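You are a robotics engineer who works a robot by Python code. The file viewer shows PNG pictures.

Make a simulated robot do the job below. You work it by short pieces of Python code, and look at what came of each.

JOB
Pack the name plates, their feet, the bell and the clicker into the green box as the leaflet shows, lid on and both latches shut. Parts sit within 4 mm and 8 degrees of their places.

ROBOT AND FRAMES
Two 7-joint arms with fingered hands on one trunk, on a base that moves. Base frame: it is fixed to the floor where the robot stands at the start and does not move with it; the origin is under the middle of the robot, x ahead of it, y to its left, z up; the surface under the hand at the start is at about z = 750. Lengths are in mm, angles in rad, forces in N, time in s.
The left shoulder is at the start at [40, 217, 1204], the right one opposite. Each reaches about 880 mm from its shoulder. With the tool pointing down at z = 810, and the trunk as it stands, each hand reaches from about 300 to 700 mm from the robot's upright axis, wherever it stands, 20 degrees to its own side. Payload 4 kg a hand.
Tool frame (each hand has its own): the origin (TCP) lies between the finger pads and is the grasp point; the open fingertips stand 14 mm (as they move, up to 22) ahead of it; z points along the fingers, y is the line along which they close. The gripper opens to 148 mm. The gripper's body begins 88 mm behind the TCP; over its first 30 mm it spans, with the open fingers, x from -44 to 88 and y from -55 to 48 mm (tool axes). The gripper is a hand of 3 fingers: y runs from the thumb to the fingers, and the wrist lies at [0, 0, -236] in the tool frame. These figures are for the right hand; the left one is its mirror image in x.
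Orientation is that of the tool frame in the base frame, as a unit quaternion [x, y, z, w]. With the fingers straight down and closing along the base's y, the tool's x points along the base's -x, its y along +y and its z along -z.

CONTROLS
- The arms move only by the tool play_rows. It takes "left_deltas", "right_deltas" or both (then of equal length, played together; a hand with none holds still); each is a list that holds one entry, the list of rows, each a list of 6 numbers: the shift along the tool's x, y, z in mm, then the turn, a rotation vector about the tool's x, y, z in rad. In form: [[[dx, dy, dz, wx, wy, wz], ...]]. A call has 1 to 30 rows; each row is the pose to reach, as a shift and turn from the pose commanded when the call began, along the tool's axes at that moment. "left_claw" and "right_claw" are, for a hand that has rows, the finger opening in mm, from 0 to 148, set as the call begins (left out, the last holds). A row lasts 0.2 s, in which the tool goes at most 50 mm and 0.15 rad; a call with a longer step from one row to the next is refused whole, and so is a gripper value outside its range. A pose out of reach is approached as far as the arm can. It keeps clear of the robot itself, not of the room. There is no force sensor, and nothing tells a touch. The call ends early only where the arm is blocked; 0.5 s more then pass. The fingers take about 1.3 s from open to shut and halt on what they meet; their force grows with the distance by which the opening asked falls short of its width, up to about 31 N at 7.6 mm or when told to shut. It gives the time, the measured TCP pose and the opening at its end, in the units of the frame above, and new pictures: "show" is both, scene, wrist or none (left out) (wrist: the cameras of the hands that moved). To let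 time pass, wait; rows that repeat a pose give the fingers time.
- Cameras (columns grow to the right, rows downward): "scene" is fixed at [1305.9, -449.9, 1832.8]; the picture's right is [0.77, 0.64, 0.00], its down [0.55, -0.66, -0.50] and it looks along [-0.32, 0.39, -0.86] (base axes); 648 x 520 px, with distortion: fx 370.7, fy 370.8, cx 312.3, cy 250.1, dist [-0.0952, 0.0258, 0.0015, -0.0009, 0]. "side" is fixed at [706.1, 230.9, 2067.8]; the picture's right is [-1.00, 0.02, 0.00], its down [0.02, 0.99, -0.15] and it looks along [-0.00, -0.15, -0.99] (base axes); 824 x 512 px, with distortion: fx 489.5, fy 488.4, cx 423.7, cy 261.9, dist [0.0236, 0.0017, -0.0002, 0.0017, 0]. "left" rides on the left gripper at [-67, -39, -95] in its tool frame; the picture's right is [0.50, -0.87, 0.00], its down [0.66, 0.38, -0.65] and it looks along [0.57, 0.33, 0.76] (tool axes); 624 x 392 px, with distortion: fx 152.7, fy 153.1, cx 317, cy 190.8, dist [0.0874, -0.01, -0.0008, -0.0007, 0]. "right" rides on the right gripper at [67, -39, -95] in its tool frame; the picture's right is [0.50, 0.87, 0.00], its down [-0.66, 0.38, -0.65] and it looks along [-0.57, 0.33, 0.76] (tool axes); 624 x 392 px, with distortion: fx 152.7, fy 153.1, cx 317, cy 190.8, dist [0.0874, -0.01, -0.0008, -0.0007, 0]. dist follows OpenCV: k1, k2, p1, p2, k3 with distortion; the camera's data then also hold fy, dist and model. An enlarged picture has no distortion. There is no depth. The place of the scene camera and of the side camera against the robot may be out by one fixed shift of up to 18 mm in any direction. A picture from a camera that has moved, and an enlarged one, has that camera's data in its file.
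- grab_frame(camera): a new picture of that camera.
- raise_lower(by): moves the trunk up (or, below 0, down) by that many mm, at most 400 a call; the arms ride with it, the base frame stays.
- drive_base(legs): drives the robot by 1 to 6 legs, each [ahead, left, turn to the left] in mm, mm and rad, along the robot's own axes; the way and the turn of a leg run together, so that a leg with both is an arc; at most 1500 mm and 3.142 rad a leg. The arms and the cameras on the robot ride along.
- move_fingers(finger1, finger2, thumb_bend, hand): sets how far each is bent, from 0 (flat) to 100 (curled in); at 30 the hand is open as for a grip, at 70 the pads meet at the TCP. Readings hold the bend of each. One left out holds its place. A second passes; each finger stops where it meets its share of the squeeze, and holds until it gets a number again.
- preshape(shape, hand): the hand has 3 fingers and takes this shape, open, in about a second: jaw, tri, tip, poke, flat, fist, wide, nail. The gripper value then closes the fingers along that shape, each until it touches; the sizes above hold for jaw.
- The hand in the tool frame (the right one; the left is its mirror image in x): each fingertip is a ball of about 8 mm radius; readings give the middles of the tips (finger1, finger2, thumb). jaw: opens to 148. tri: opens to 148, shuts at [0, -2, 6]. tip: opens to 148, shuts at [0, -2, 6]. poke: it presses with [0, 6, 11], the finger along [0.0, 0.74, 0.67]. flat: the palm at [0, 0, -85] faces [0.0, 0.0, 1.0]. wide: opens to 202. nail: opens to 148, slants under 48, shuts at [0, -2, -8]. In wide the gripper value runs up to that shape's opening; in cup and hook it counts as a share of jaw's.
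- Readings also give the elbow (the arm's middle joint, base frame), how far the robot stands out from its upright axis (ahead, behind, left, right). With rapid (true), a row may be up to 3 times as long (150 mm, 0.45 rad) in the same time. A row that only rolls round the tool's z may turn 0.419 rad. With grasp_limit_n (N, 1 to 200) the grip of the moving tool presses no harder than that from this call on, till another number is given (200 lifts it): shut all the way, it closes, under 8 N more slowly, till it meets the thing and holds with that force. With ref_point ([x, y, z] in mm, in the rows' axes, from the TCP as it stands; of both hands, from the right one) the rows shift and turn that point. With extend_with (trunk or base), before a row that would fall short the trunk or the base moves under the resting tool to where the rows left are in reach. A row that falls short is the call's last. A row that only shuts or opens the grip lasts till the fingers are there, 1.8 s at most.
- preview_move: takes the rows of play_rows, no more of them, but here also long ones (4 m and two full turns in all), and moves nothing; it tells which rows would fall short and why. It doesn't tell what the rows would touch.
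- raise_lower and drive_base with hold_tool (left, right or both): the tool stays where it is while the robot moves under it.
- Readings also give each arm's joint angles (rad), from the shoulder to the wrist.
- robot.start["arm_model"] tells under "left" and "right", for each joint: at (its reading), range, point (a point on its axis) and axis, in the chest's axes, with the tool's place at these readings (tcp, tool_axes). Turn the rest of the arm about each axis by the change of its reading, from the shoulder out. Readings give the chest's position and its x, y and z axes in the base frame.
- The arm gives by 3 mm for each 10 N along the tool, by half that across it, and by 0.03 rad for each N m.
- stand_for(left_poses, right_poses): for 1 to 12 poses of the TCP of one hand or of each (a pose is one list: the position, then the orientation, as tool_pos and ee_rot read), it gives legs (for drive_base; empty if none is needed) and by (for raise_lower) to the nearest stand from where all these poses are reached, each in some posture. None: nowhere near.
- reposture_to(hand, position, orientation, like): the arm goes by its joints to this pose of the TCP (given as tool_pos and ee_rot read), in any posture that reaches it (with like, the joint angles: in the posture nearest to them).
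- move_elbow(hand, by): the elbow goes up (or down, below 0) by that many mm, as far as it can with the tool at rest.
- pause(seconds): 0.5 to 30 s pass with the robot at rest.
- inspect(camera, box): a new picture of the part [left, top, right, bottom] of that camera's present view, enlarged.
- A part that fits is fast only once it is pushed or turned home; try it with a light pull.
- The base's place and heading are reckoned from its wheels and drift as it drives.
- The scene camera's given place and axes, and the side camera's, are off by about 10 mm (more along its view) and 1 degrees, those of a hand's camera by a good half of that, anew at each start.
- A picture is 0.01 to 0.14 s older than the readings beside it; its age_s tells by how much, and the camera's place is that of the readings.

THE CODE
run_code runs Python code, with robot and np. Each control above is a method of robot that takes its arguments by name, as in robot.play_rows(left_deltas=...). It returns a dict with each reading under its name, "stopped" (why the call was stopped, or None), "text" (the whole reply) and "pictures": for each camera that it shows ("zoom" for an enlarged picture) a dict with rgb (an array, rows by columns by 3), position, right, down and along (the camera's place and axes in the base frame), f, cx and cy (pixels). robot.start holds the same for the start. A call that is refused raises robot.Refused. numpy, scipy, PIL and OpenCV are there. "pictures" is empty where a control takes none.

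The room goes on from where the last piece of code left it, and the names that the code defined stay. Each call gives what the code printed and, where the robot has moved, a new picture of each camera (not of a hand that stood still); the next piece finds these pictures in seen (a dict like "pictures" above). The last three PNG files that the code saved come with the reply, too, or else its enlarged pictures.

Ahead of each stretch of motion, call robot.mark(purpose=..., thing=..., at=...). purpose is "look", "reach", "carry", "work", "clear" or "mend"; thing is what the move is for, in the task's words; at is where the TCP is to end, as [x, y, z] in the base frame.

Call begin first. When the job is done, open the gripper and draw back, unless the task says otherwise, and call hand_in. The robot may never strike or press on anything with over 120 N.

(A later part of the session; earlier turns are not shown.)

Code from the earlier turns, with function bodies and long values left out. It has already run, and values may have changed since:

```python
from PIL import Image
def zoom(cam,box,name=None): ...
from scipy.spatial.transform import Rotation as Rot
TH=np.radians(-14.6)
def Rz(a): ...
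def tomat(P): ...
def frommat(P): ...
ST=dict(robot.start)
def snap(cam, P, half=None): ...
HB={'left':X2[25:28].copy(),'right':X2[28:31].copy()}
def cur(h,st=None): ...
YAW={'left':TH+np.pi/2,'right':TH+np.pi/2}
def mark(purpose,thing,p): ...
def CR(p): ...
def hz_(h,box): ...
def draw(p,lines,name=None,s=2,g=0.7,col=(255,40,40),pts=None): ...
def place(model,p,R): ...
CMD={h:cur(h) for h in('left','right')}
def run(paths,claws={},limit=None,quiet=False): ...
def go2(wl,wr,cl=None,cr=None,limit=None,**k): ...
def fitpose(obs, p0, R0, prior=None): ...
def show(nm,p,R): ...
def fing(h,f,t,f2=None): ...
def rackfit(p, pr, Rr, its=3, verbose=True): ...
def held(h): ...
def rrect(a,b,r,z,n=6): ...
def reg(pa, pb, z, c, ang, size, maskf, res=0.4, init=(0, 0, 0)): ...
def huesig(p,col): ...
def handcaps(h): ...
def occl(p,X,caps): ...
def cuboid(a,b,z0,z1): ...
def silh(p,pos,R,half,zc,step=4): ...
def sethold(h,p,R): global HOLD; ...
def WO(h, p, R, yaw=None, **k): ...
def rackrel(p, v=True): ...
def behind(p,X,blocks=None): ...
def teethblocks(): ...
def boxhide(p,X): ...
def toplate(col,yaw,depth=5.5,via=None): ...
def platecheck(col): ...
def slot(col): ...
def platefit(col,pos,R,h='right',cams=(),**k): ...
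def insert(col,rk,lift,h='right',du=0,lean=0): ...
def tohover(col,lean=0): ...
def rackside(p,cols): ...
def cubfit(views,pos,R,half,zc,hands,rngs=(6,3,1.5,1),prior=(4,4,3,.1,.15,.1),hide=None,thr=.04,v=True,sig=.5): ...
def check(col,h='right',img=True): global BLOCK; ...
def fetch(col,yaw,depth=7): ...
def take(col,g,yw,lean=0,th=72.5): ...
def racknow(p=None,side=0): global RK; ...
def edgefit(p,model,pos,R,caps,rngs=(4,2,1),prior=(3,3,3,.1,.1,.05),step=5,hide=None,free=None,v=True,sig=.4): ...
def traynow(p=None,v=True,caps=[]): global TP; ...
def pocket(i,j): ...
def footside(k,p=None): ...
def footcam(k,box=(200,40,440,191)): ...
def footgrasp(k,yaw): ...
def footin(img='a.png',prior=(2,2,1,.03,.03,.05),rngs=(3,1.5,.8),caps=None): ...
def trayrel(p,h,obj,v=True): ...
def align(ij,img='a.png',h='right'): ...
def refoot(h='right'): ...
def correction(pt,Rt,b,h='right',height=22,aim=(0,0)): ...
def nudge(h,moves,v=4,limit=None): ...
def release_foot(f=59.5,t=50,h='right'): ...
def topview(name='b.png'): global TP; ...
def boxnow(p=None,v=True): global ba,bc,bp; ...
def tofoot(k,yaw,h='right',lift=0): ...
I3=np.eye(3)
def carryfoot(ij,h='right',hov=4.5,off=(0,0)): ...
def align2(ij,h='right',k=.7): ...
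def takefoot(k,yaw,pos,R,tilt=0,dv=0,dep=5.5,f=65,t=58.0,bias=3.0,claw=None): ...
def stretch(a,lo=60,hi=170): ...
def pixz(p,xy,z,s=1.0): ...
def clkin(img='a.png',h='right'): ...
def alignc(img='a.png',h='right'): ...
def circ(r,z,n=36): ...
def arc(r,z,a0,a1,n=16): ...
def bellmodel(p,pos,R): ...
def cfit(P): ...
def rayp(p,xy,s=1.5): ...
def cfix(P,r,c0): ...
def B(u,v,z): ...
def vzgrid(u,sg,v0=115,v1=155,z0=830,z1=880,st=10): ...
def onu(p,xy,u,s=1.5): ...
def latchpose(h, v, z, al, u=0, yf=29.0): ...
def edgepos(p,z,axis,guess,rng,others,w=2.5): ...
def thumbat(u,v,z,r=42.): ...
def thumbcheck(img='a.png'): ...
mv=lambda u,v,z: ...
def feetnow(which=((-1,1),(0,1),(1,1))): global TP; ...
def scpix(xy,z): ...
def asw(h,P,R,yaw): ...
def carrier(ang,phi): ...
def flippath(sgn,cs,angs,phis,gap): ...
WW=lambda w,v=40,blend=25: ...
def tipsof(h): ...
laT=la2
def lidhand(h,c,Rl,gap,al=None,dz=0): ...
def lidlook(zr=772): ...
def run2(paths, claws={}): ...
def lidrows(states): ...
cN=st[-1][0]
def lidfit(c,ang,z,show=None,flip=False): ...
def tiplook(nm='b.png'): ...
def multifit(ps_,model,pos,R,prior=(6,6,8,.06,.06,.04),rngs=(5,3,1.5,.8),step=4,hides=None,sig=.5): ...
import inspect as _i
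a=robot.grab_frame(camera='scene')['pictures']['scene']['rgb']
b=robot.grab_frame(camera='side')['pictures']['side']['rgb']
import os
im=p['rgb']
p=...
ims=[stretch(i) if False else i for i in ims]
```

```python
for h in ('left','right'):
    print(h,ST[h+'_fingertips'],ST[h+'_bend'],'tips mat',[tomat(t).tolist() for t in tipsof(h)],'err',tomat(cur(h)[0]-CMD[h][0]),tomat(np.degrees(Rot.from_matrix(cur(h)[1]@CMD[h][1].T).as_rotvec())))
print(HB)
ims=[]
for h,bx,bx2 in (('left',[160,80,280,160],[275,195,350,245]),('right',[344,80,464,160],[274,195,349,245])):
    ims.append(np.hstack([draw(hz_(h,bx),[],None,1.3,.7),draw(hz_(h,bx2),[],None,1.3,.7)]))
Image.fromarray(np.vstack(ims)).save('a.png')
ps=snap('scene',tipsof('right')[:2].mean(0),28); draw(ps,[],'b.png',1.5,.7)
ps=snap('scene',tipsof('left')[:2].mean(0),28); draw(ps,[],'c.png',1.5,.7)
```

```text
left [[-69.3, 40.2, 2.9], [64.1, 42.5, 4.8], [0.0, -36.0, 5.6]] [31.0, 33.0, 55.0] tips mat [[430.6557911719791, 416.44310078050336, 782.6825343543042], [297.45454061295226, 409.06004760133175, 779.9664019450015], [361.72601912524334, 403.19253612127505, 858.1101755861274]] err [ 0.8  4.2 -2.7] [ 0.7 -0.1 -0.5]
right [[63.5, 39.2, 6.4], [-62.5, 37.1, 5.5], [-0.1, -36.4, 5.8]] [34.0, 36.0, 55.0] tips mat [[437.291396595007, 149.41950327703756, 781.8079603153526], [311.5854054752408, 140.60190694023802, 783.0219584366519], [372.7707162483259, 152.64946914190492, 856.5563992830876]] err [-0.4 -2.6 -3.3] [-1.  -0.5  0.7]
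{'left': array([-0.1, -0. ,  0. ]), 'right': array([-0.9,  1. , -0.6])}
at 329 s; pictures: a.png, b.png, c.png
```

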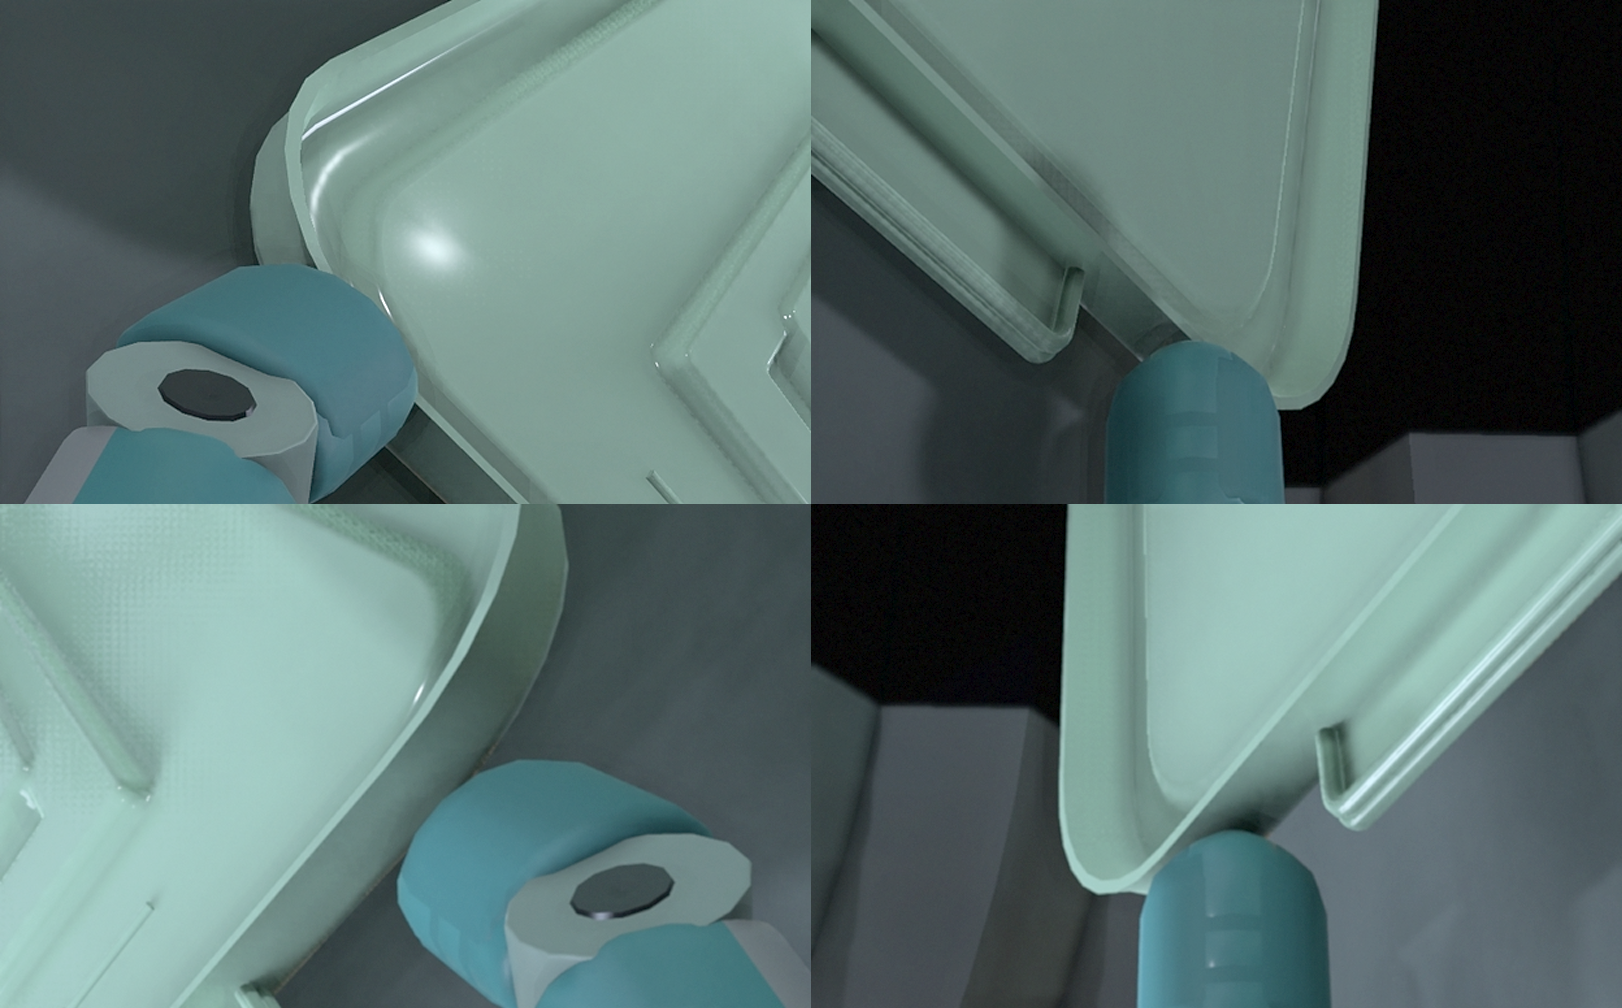

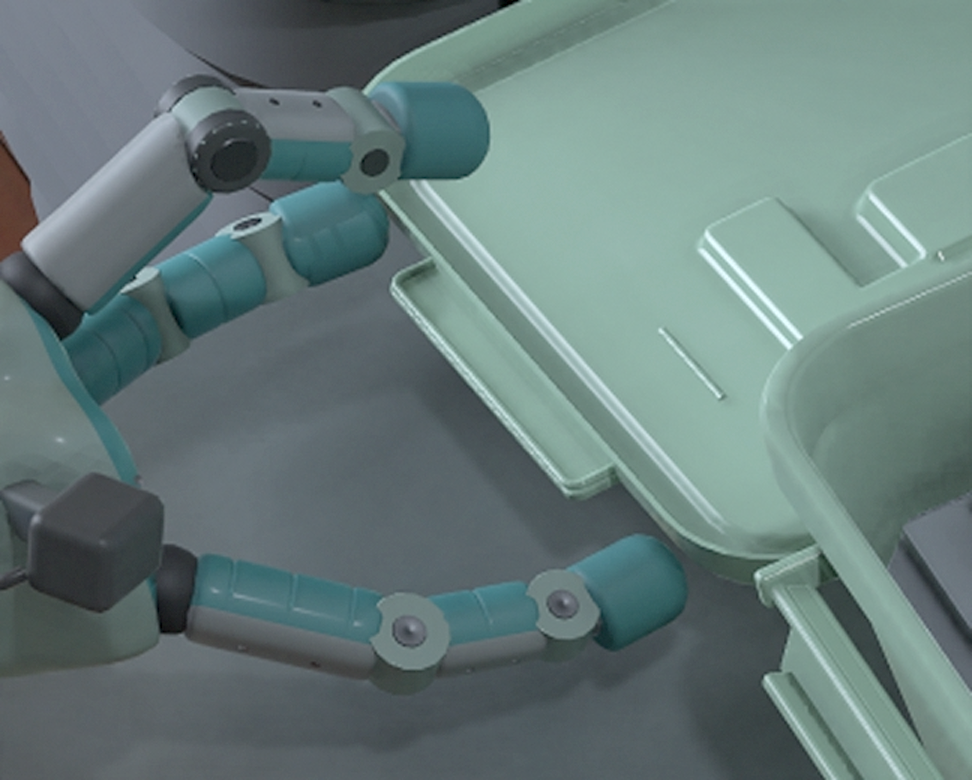

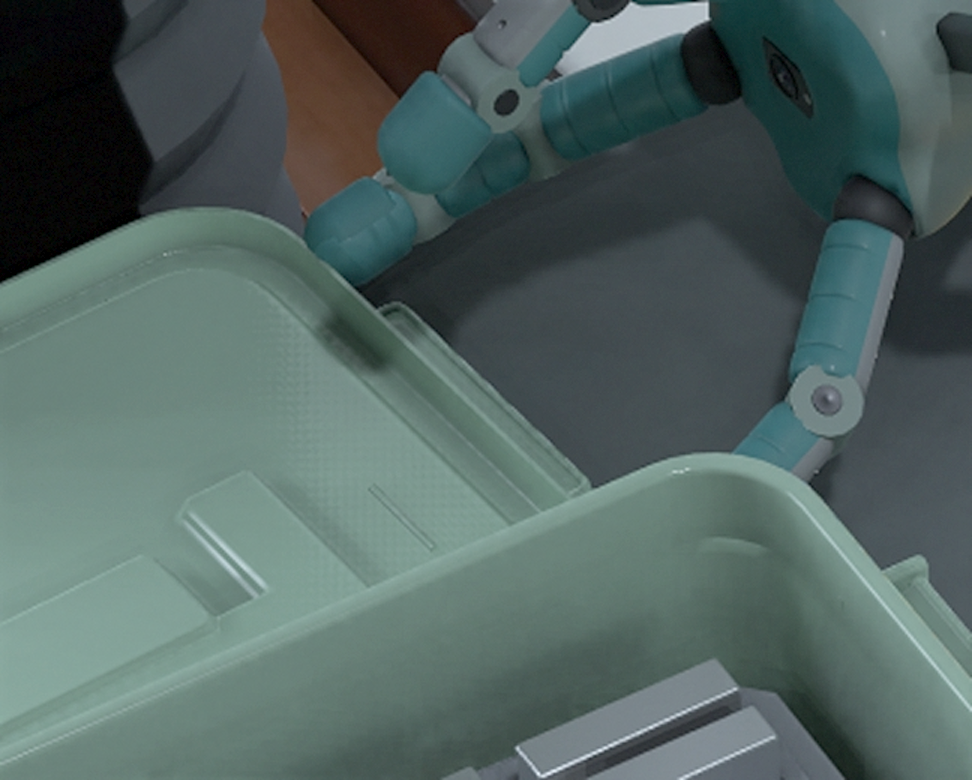

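```python
pS=snap('side',cN,125); pC=snap('scene',cN,62)
pL=hz_('left',[170,40,400,250]); pR=hz_('right',[230,40,460,250])
pL2=hz_('left',[175,60,300,140]); pR2=hz_('right',[330,40,450,140]); pL3=hz_('left',[230,150,350,245]); pR3=hz_('right',[280,140,400,245])
R0_=Rz(laT)@Rot.from_rotvec([-np.radians(3),0,0]).as_matrix()
pos0=np.r_[cN[:2],785.5]+frommat([-3,3,0]) if 'frommat' in globals() else None
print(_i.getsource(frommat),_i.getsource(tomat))
mdl=[rrect(96.5,128.5,26,0)]
posL,RL_=multifit([pS,pL,pR,pL2,pR2,pL3,pR3],mdl,pos0,R0_,rngs=(5,3,2,1.2,.8))
print(tomat(posL),np.degrees(Rot.from_matrix(Rz(-TH)@RL_).as_rotvec()))
for h in ('left','right'): print(h,((tipsof(h)-posL)@RL_).round(1).tolist())
L=place(mdl,posL,RL_)
Image.fromarray(np.vstack([np.hstack([draw(pL2,L,None,1.3),draw(pR2,L,None,1.3)]),np.hstack([draw(pL3,L,None,1.3),draw(pR3,L,None,1.3)])])).save('a.png')
draw(pC,L,'b.png',1.6); draw(pS,L,'c.png',1.6)
```

```text
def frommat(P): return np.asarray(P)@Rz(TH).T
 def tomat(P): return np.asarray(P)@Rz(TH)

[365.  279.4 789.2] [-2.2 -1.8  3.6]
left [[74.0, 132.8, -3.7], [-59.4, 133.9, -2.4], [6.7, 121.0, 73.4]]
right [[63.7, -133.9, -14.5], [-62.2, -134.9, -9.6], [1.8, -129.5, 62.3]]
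at 329 s; pictures: a.png, b.png, c.png
```

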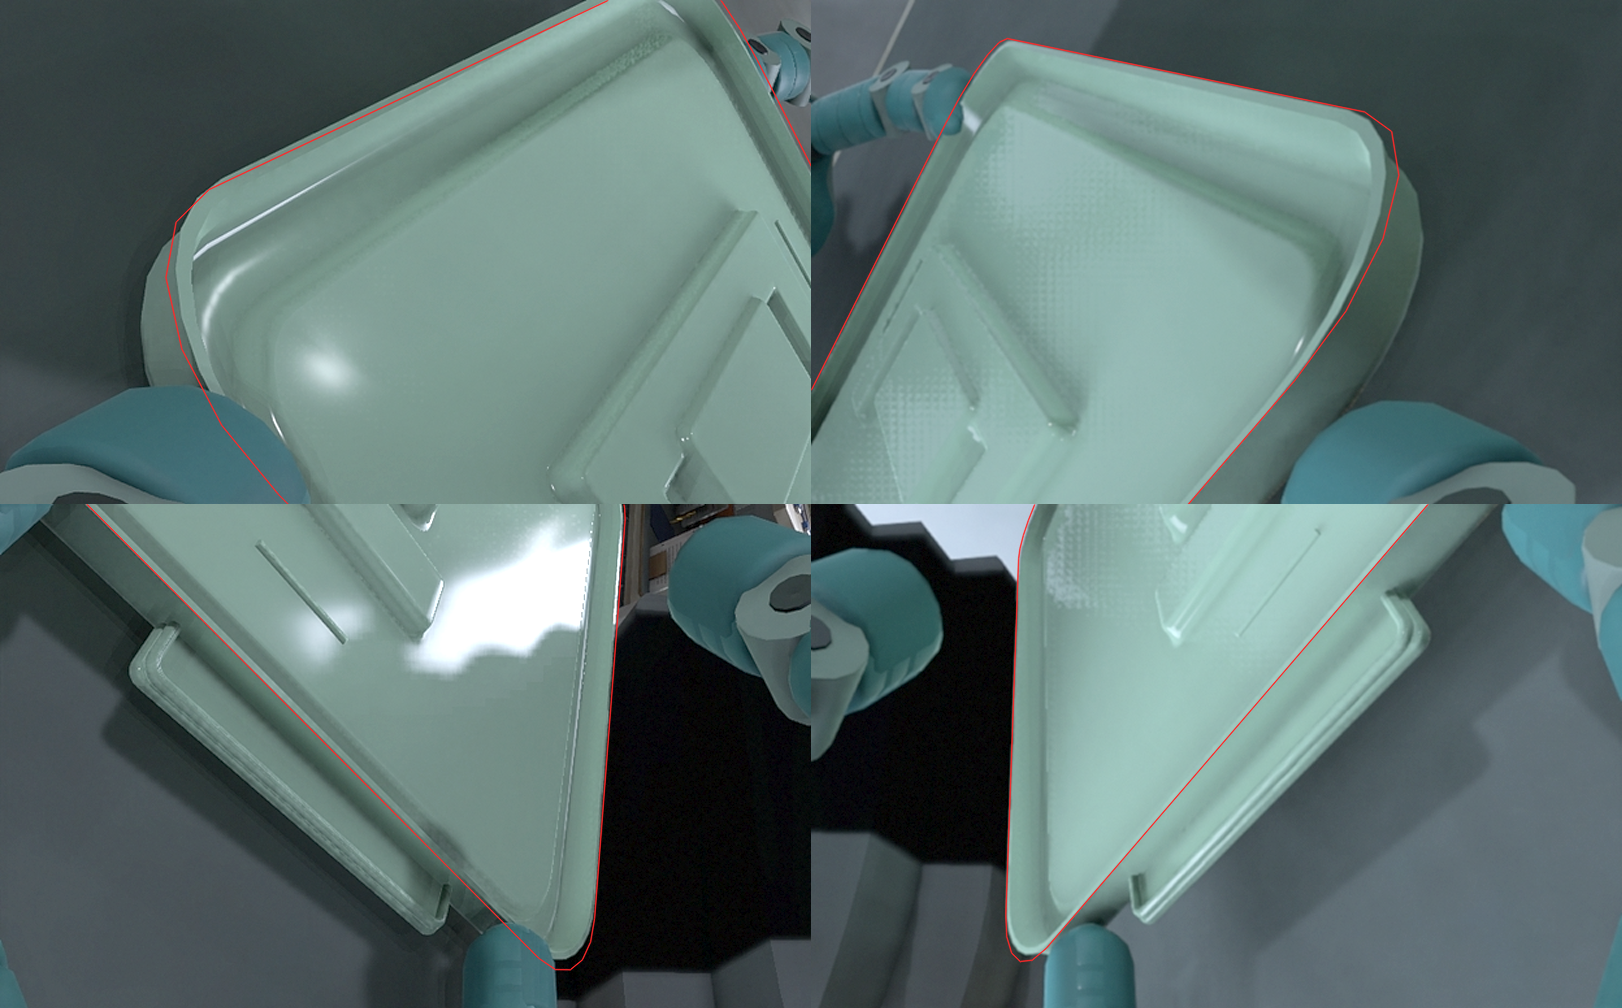

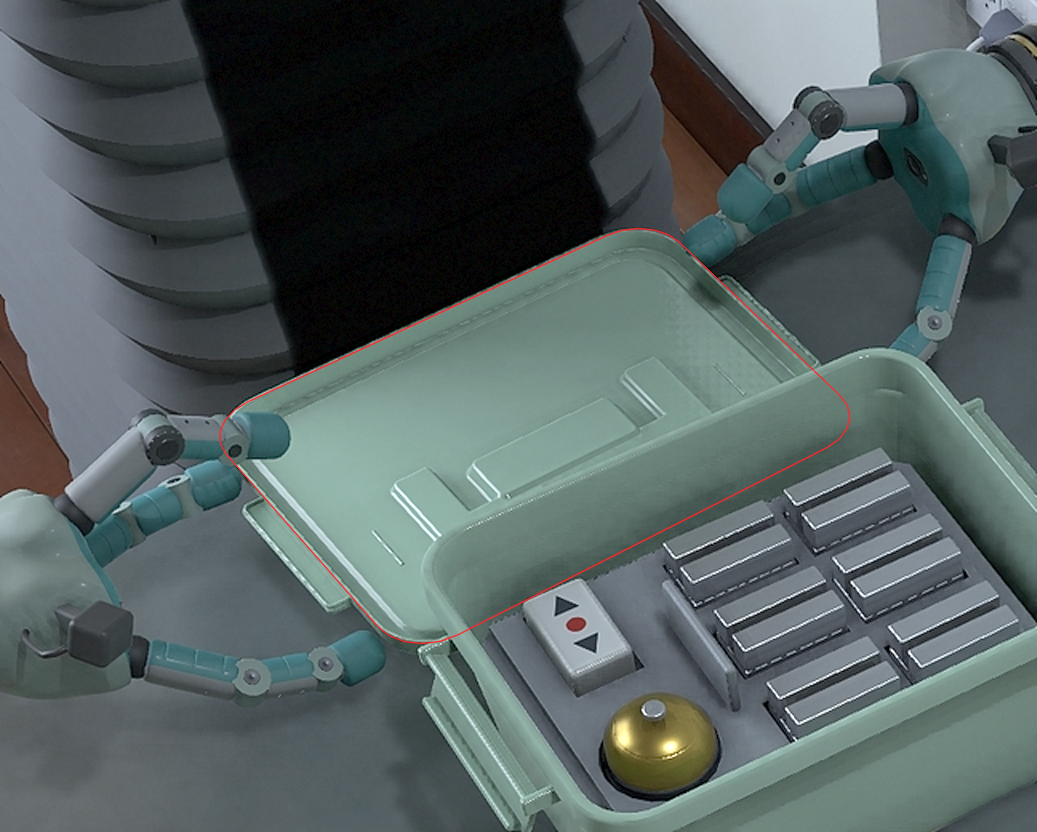

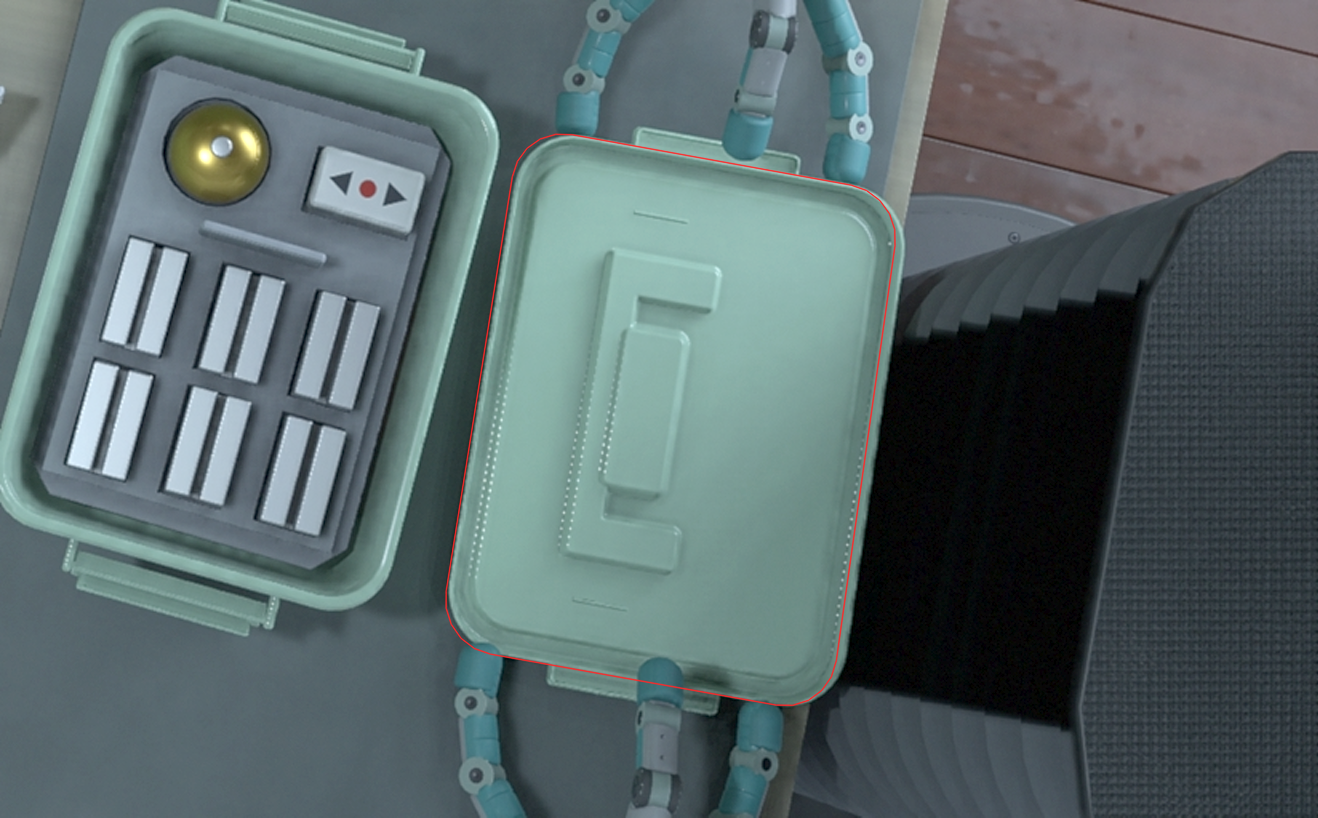

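```python
def scales(name='a.png',pen=1.0,Rl=None):
    ims=[]
    for h,bx,bx2 in (('left',[160,80,280,160],[275,195,350,245]),('right',[344,80,464,160],[274,195,349,245])):
        T=tipsof(h); p0,R0=cur(h); ux=T[0]-T[1]; ux/=np.linalg.norm(ux)
        Rl_=RL_ if Rl is None else Rl
        vin=Rl_[:,1]*(-1 if h=='left' else 1); zz=Rl_[:,2]; row=[]
        for b_,t in ((bx,T[0]),(bx2,T[1])):
            p=hz_(h,b_); cpt=t+(8-pen)*vin
            Ls=[np.array([cpt+dz*zz-Rl_[:,0]*25,cpt+dz*zz+Rl_[:,0]*25]) for dz in (-5,0,5,10,15)]
            circ_=[]
            C=CR(p)[0]; d=t-C; d/=np.linalg.norm(d); e1=np.cross(d,[0,0,1.]); e1/=np.linalg.norm(e1); e2=np.cross(d,e1)
            circ_=[t+8*(np.cos(a)*e1+np.sin(a)*e2) for a in np.linspace(0,6.29,30)]
            row.append(draw(p,Ls+[np.array(circ_)],None,1.3,.7,pts=[cpt]))
        ims.append(np.hstack(row))
    Image.fromarray(np.vstack(ims)).save(name)
scales()
```

```text
at 329 s; pictures: a.png
```

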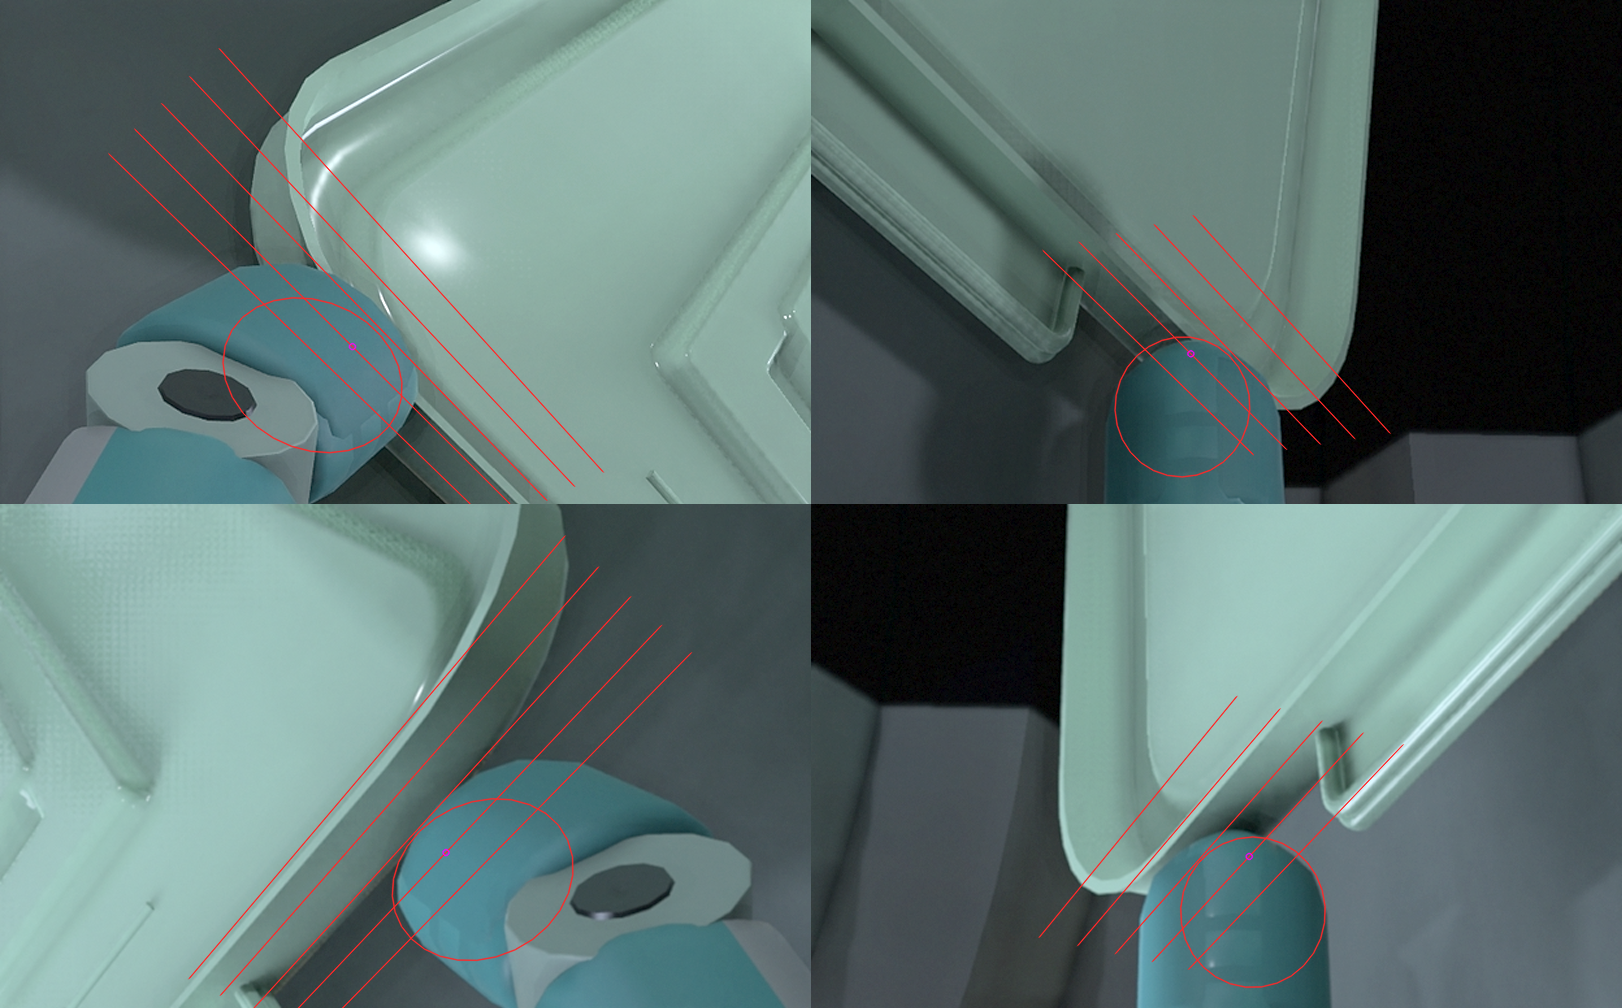

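```python
def rv(ax,deg): ax=np.asarray(ax,float); return Rot.from_rotvec(ax/np.linalg.norm(ax)*np.radians(deg)).as_matrix()
def rigrows(h,segs):
    # segs: (shift in the room, turn in the room, pivot in the tool frame, rows)
    P,R=CMD[h]; yw=YAW[h]; out=[]
    for d,Rd,pt,n in segs:
        r_=Rot.from_matrix(Rd).as_rotvec(); pt=np.asarray(pt,float); Q=P+R@pt
        for s in np.arange(1,n+1)/n:
            Rs=Rot.from_rotvec(r_*s).as_matrix()@R; w=asw(h,Q+np.asarray(d)*s-Rs@pt,Rs,yw); yw=w[3]; out.append(w)
        R=Rd@R; P=Q+d-R@pt
    return np.array(out)
def tipT(h,i): return np.array(ST[h+'_fingertips'][i],float)
def lidnow(pos,R,name='a.png',rngs=(8,5,3,2,1.2,.8),prior=(6,6,8,.06,.06,.04)):
    pS=snap('side',pos,125); pC=snap('scene',pos,62)
    pL=hz_('left',[170,40,400,250]); pR=hz_('right',[200,40,490,250])
    pos,R=multifit([pS,pL,pR],mdl,pos,R,rngs=rngs,prior=prior)
    print('lid',tomat(pos),np.degrees(Rot.from_matrix(Rz(-TH)@R).as_rotvec()))
    for h in ('left','right'): print(h,((tipsof(h)-pos)@R).round(1).tolist())
    L=place(mdl,pos,R)
    Image.fromarray(np.vstack([np.hstack([draw(pL,L,None,1.3),draw(pR,L,None,1.3)])])).save(name)
    draw(pC,L,'b.png',1.6)
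    return pos,R
ul=Rz(laT)[:,0]; vl=Rz(laT)[:,1]; ez=np.array([0,0,1.])
pl=rigrows('left',[(8*ul-8*ez,I3,[0,0,0],5)])
pr=rigrows('right',[(8*ul+30*ez,rv(ul,-5),[0,38,6],5)])
print(np.degrees(tomat([pr[-1][4],pr[-1][5],0])))
mark('mend','lid',pr[-1])
run2({'left':pl,'right':pr})
posL,RL_=lidnow(posL+8*ul+11*ez,rv(ul,-8.1)@RL_)
scales('c.png')
```

```text
[79.9  4.1  0. ]
left tcp [371.2 408.  815.9] err [ 2.6 -0.6 -1.6] [-0. -0. -0.] tips [[-63.7, 46.1, 0.6], [63.0, 37.5, 6.0]]
right tcp [381.8 150.1 852. ] err [-0.2  0.7 -2.4] [-0.3 -0.3 -0.3] tips [[64.4, 36.3, 5.9], [-62.1, 35.5, 5.8]]
lid [370.6 277.9 798.9] [-9.8 -0.9  3.3]
left [[71.5, 136.0, -6.5], [-55.1, 129.1, 1.8], [8.6, 110.1, 71.7]]
right [[68.6, -130.4, -6.5], [-57.9, -129.3, -4.8], [4.6, -129.3, 66.7]]
at 331 s; pictures: scene, right, left, side, a.png, b.png, c.png
```

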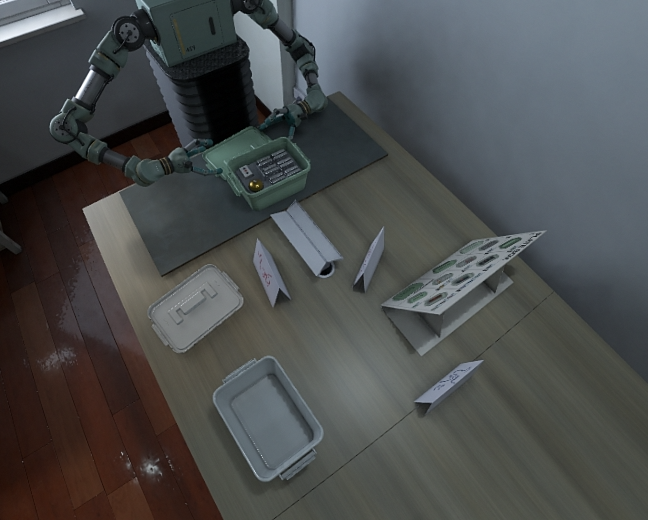

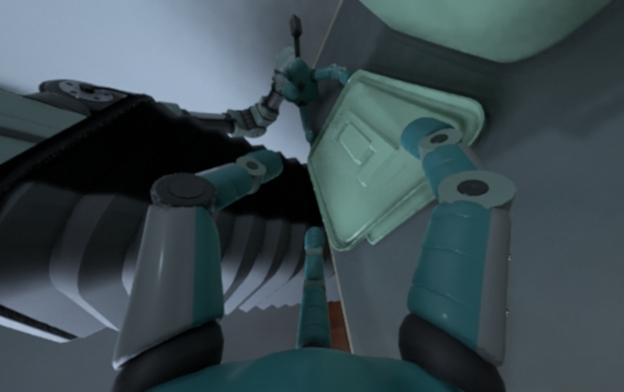

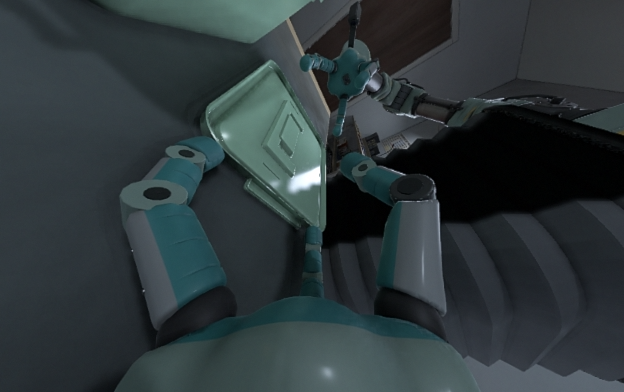

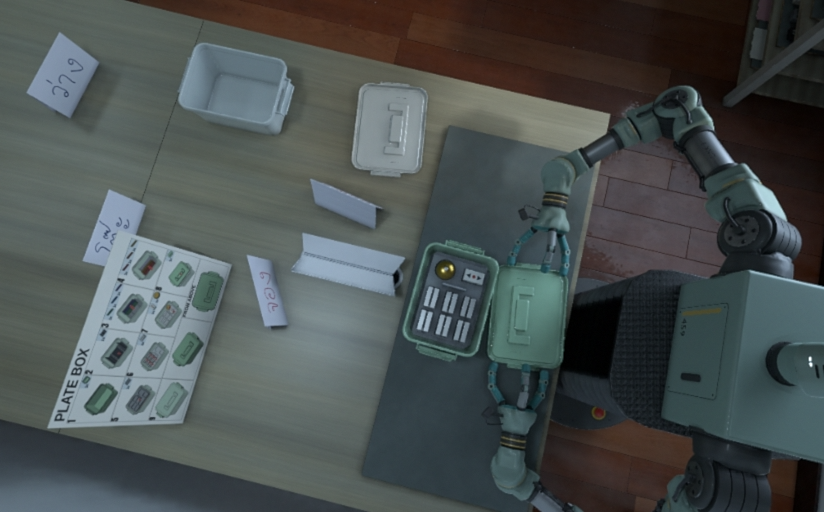

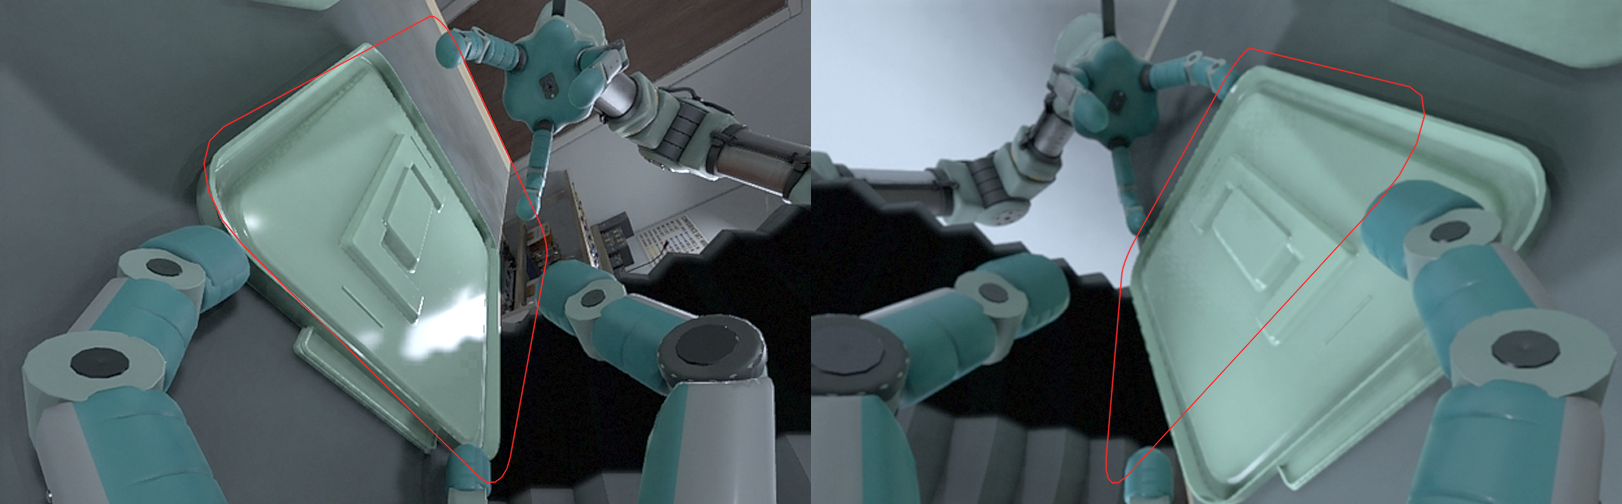

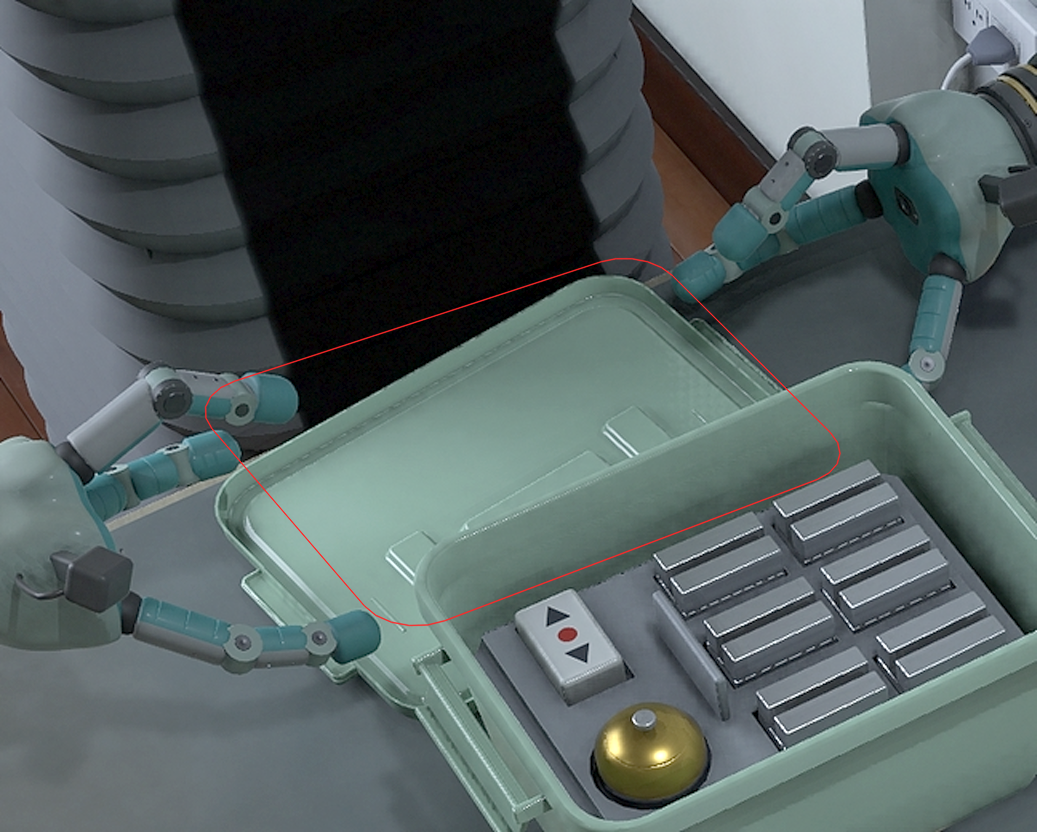

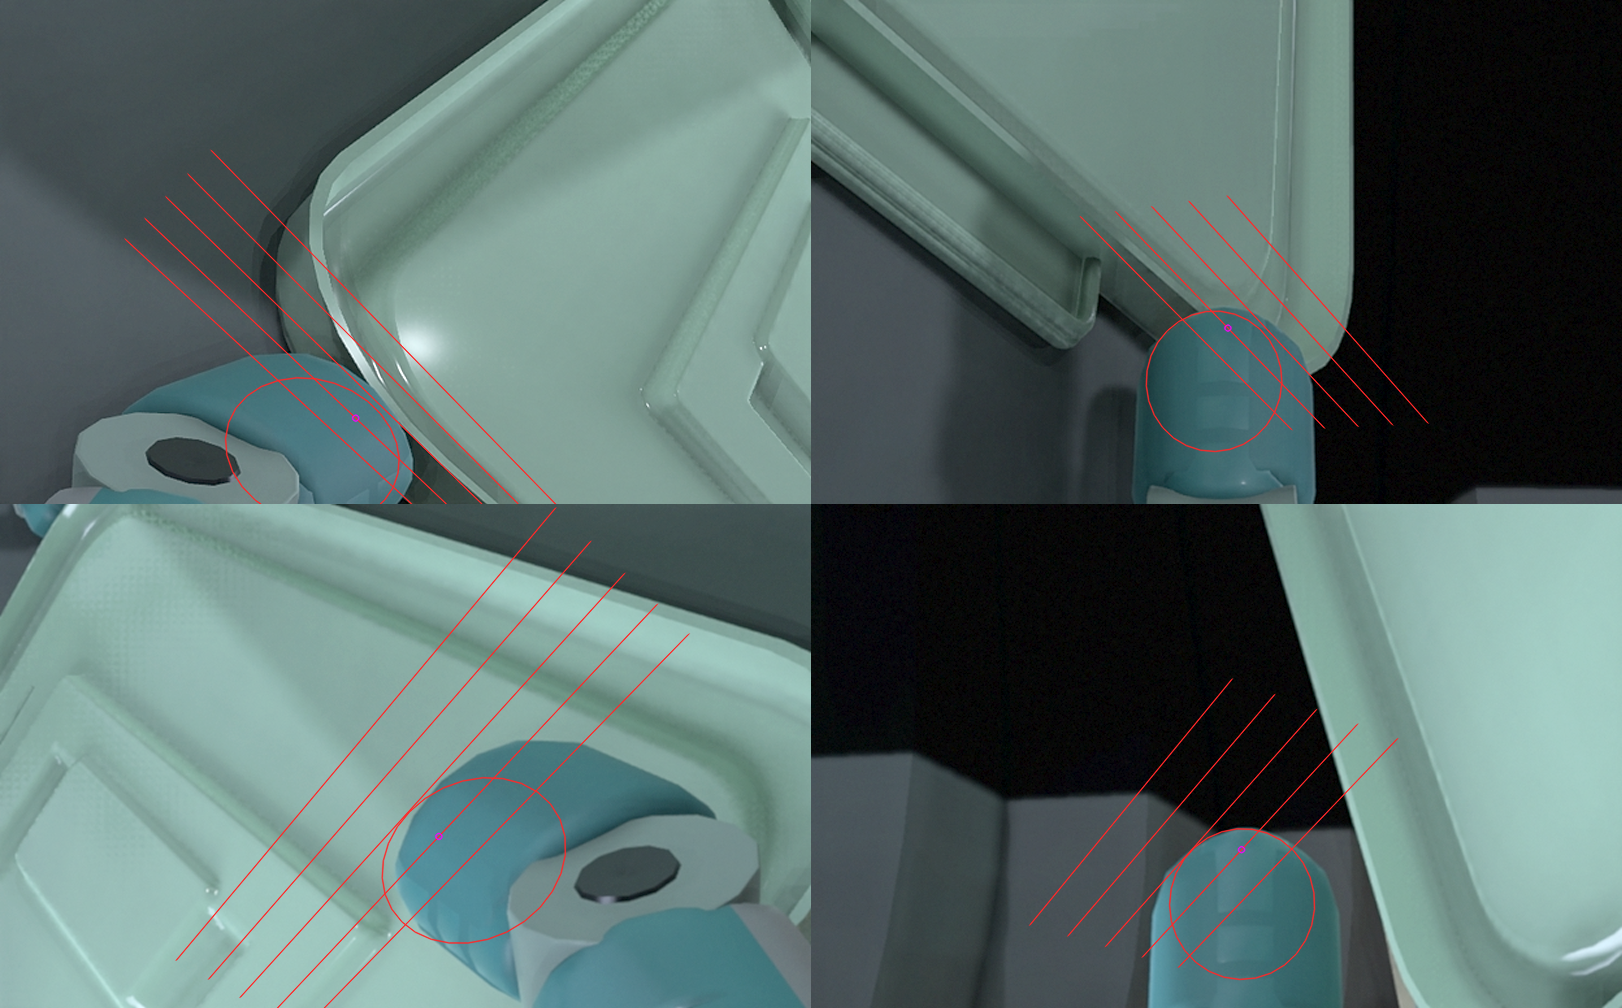

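```python
print(ST['text'][-1800:])
posL,RL_=lidnow(np.r_[posL[:2],772]+frommat([3,-3,0]),Rz(laT),rngs=(10,6,3,2,1.2,.8),prior=(10,10,2,.01,.01,.06))
ps=snap('side',tipsof('left')[:2].mean(0),75); draw(ps,[],'c.png',1.6,.7,pts=tipsof('left'))
for h in ('left','right'): print([tomat(t).round(1).tolist() for t in tipsof(h)])
```

```text
t: 330.9
left_tool_pos: [461.8, 298.1, 815.9]
left_ee_rot: [0.078, 0.733, -0.672, -0.071]
left_opening: 89.1
left_shape: fingers
left_bend: [32.0, 35.0, 55.0]
left_fingertips: [[-63.7, 46.1, 0.6], [63.0, 37.5, 6.0], [0.0, -35.5, 6.1]]
left_joint angles: [-0.024, 0.702, -0.393, 1.758, -1.33, 1.286, -2.028]
left_elbow: [284.5, 685.7, 897.1]
right_tool_pos: [405.9, 45.3, 852.6]
right_ee_rot: [0.764, -0.081, 0.071, -0.637]
right_opening: 81.1
right_shape: fingers
right_bend: [34.0, 35.0, 55.0]
right_fingertips: [[64.4, 36.3, 5.9], [-62.1, 35.5, 5.8], [-0.1, -36.4, 5.8]]
right_joint angles: [0.511, 1.082, -1.134, 1.799, -0.759, 1.016, -2.217]
right_elbow: [123.0, -271.4, 1015.1]
left joints allow a turn about the tool's z of: [0.873, -6.283]
right joints allow a turn about the tool's z of: [6.109, -0.873]
trunk travel left (down, up): [-356.0, 150.0]
robot x, y, heading: [109.8, 272.8, -0.261]
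stands out: [441.0, 276.0, 523.0, 602.0]
chest position: [115.3, 272.5, 1183.9]
chest axes: [[0.9668, -0.2554, -0.0027], [0.2554, 0.9668, 0.0003], [0.0025, -0.001, 1.0]]
lid [374.5 271.6 771.5] [-0.2  0.6  6.9]
left [[76.9, 134.8, -0.2], [-50.0, 137.4, 6.5], [11.6, 126.4, 79.9]]
right [[56.6, -127.1, 44.3], [-69.6, -117.8, 43.1], [-7.9, -109.7, 114.9]]
[[434.6, 414.7, 770.0], [308.4, 402.1, 778.0], [371.6, 398.9, 850.8]]
[[446.4, 152.5, 815.5], [320.0, 146.5, 815.7], [381.0, 162.3, 886.7]]
at 331 s; pictures: a.png, b.png, c.png
```

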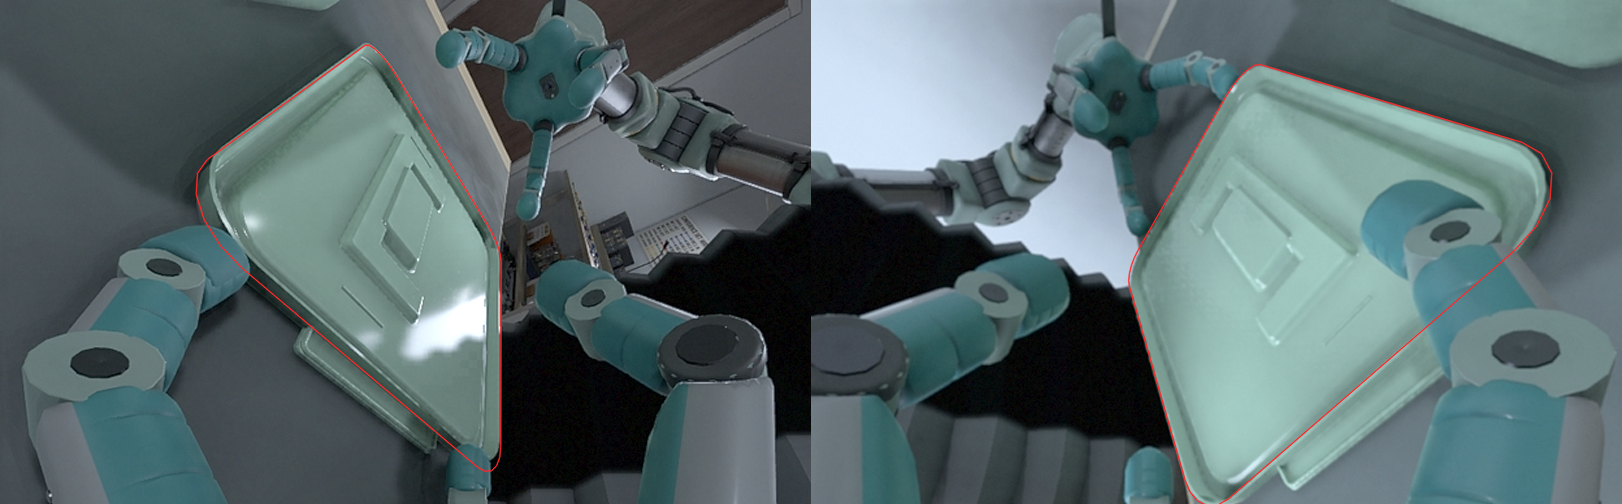

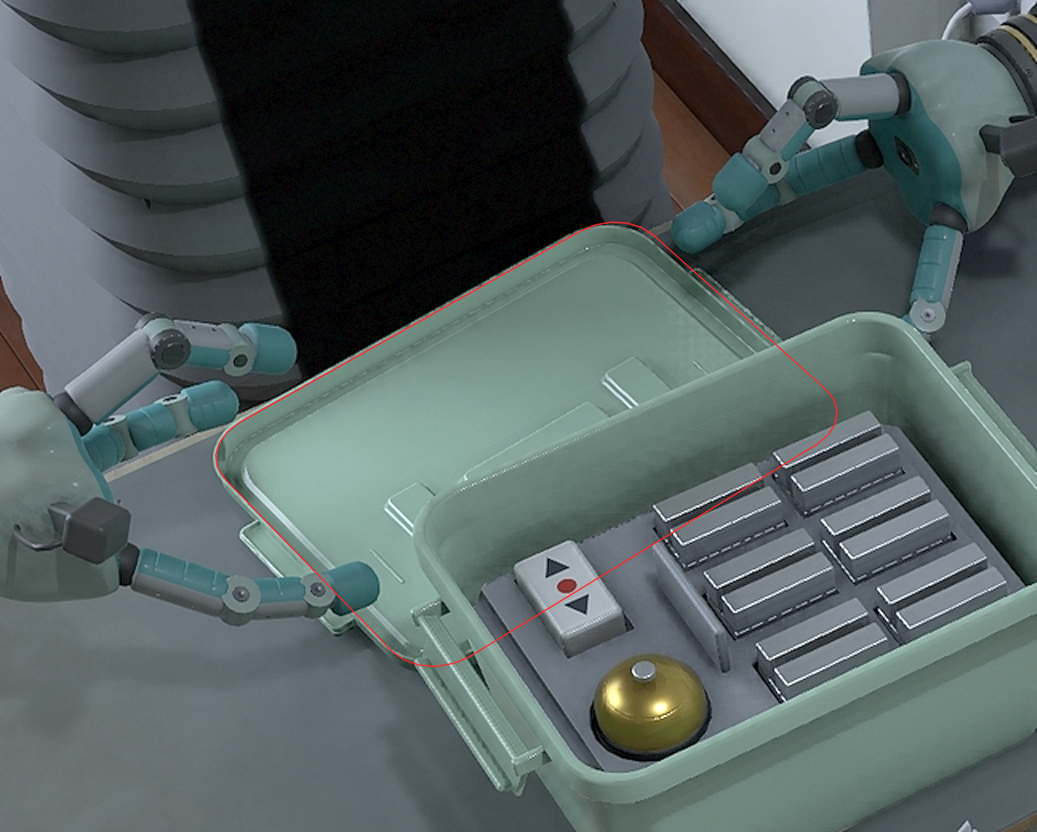

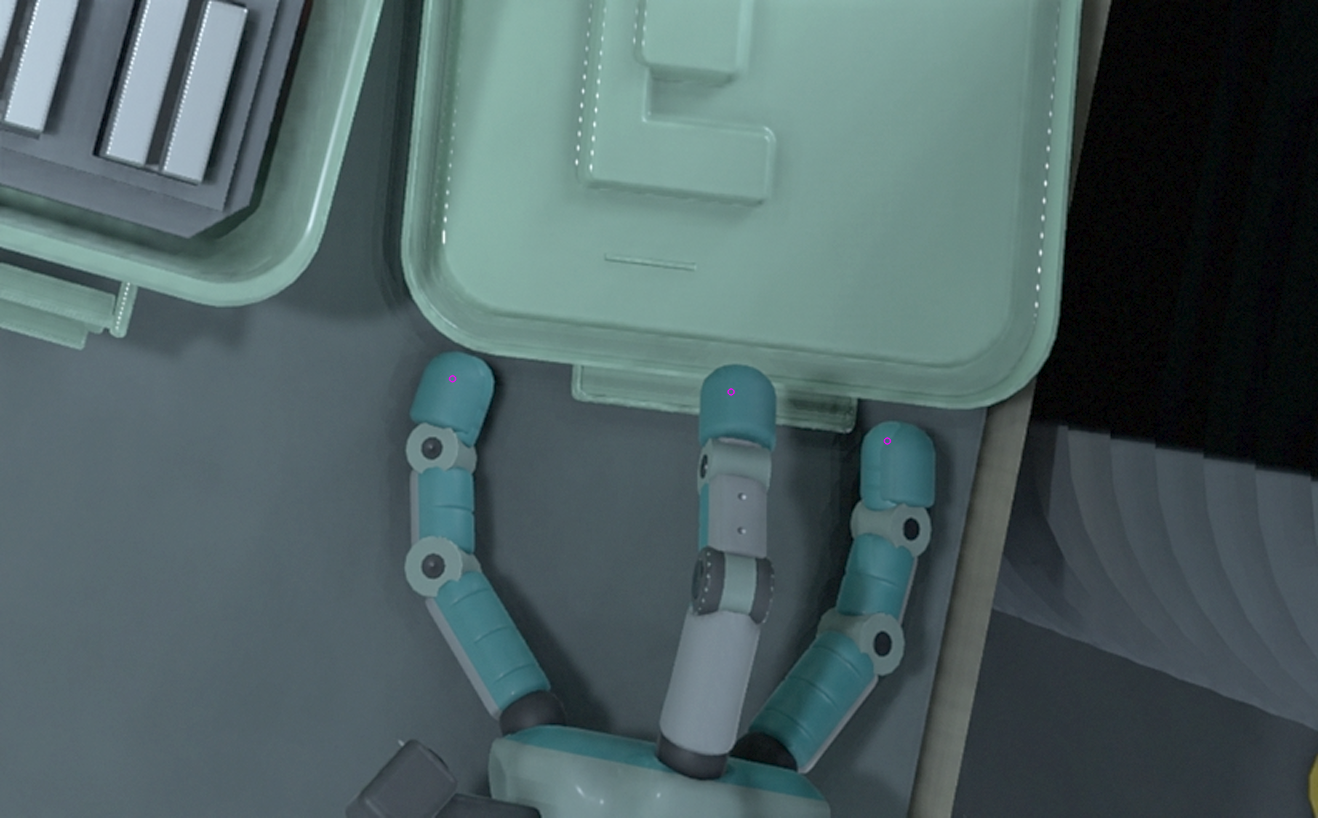

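```python
ims=[draw(hz_('left',[232,168,272,194]),[],None,1.0,.5),draw(hz_('left',[280,205,330,237]),[],None,1.0,.5)]
ims2=[draw(hz_('right',[350,220,400,252]),[],None,1.0,.6),draw(hz_('right',[420,170,480,208]),[],None,1.0,.6)]
Image.fromarray(np.vstack([np.hstack(ims),np.hstack(ims2)])).resize((1872,1176),Image.LANCZOS).save('a.png')
p=zoom('side',[165,372,195,391]); p2=zoom('side',[165,258,195,277]); p3=zoom('side',[150,400,180,419])
p=snap('scene',posL+RL_@[0,-135,-10],20); draw(p,[],'b.png',1.5,.7)
p=snap('side',frommat([300,280,757]),200); 
Ls=[frommat(np.array([[a,-100,z],[a,700,z]])) for a,z in ((261,750),(273,757))]
draw(p,Ls,'c.png',1.8,.7)
```

```text
at 331 s; pictures: a.png, b.png, c.png
```

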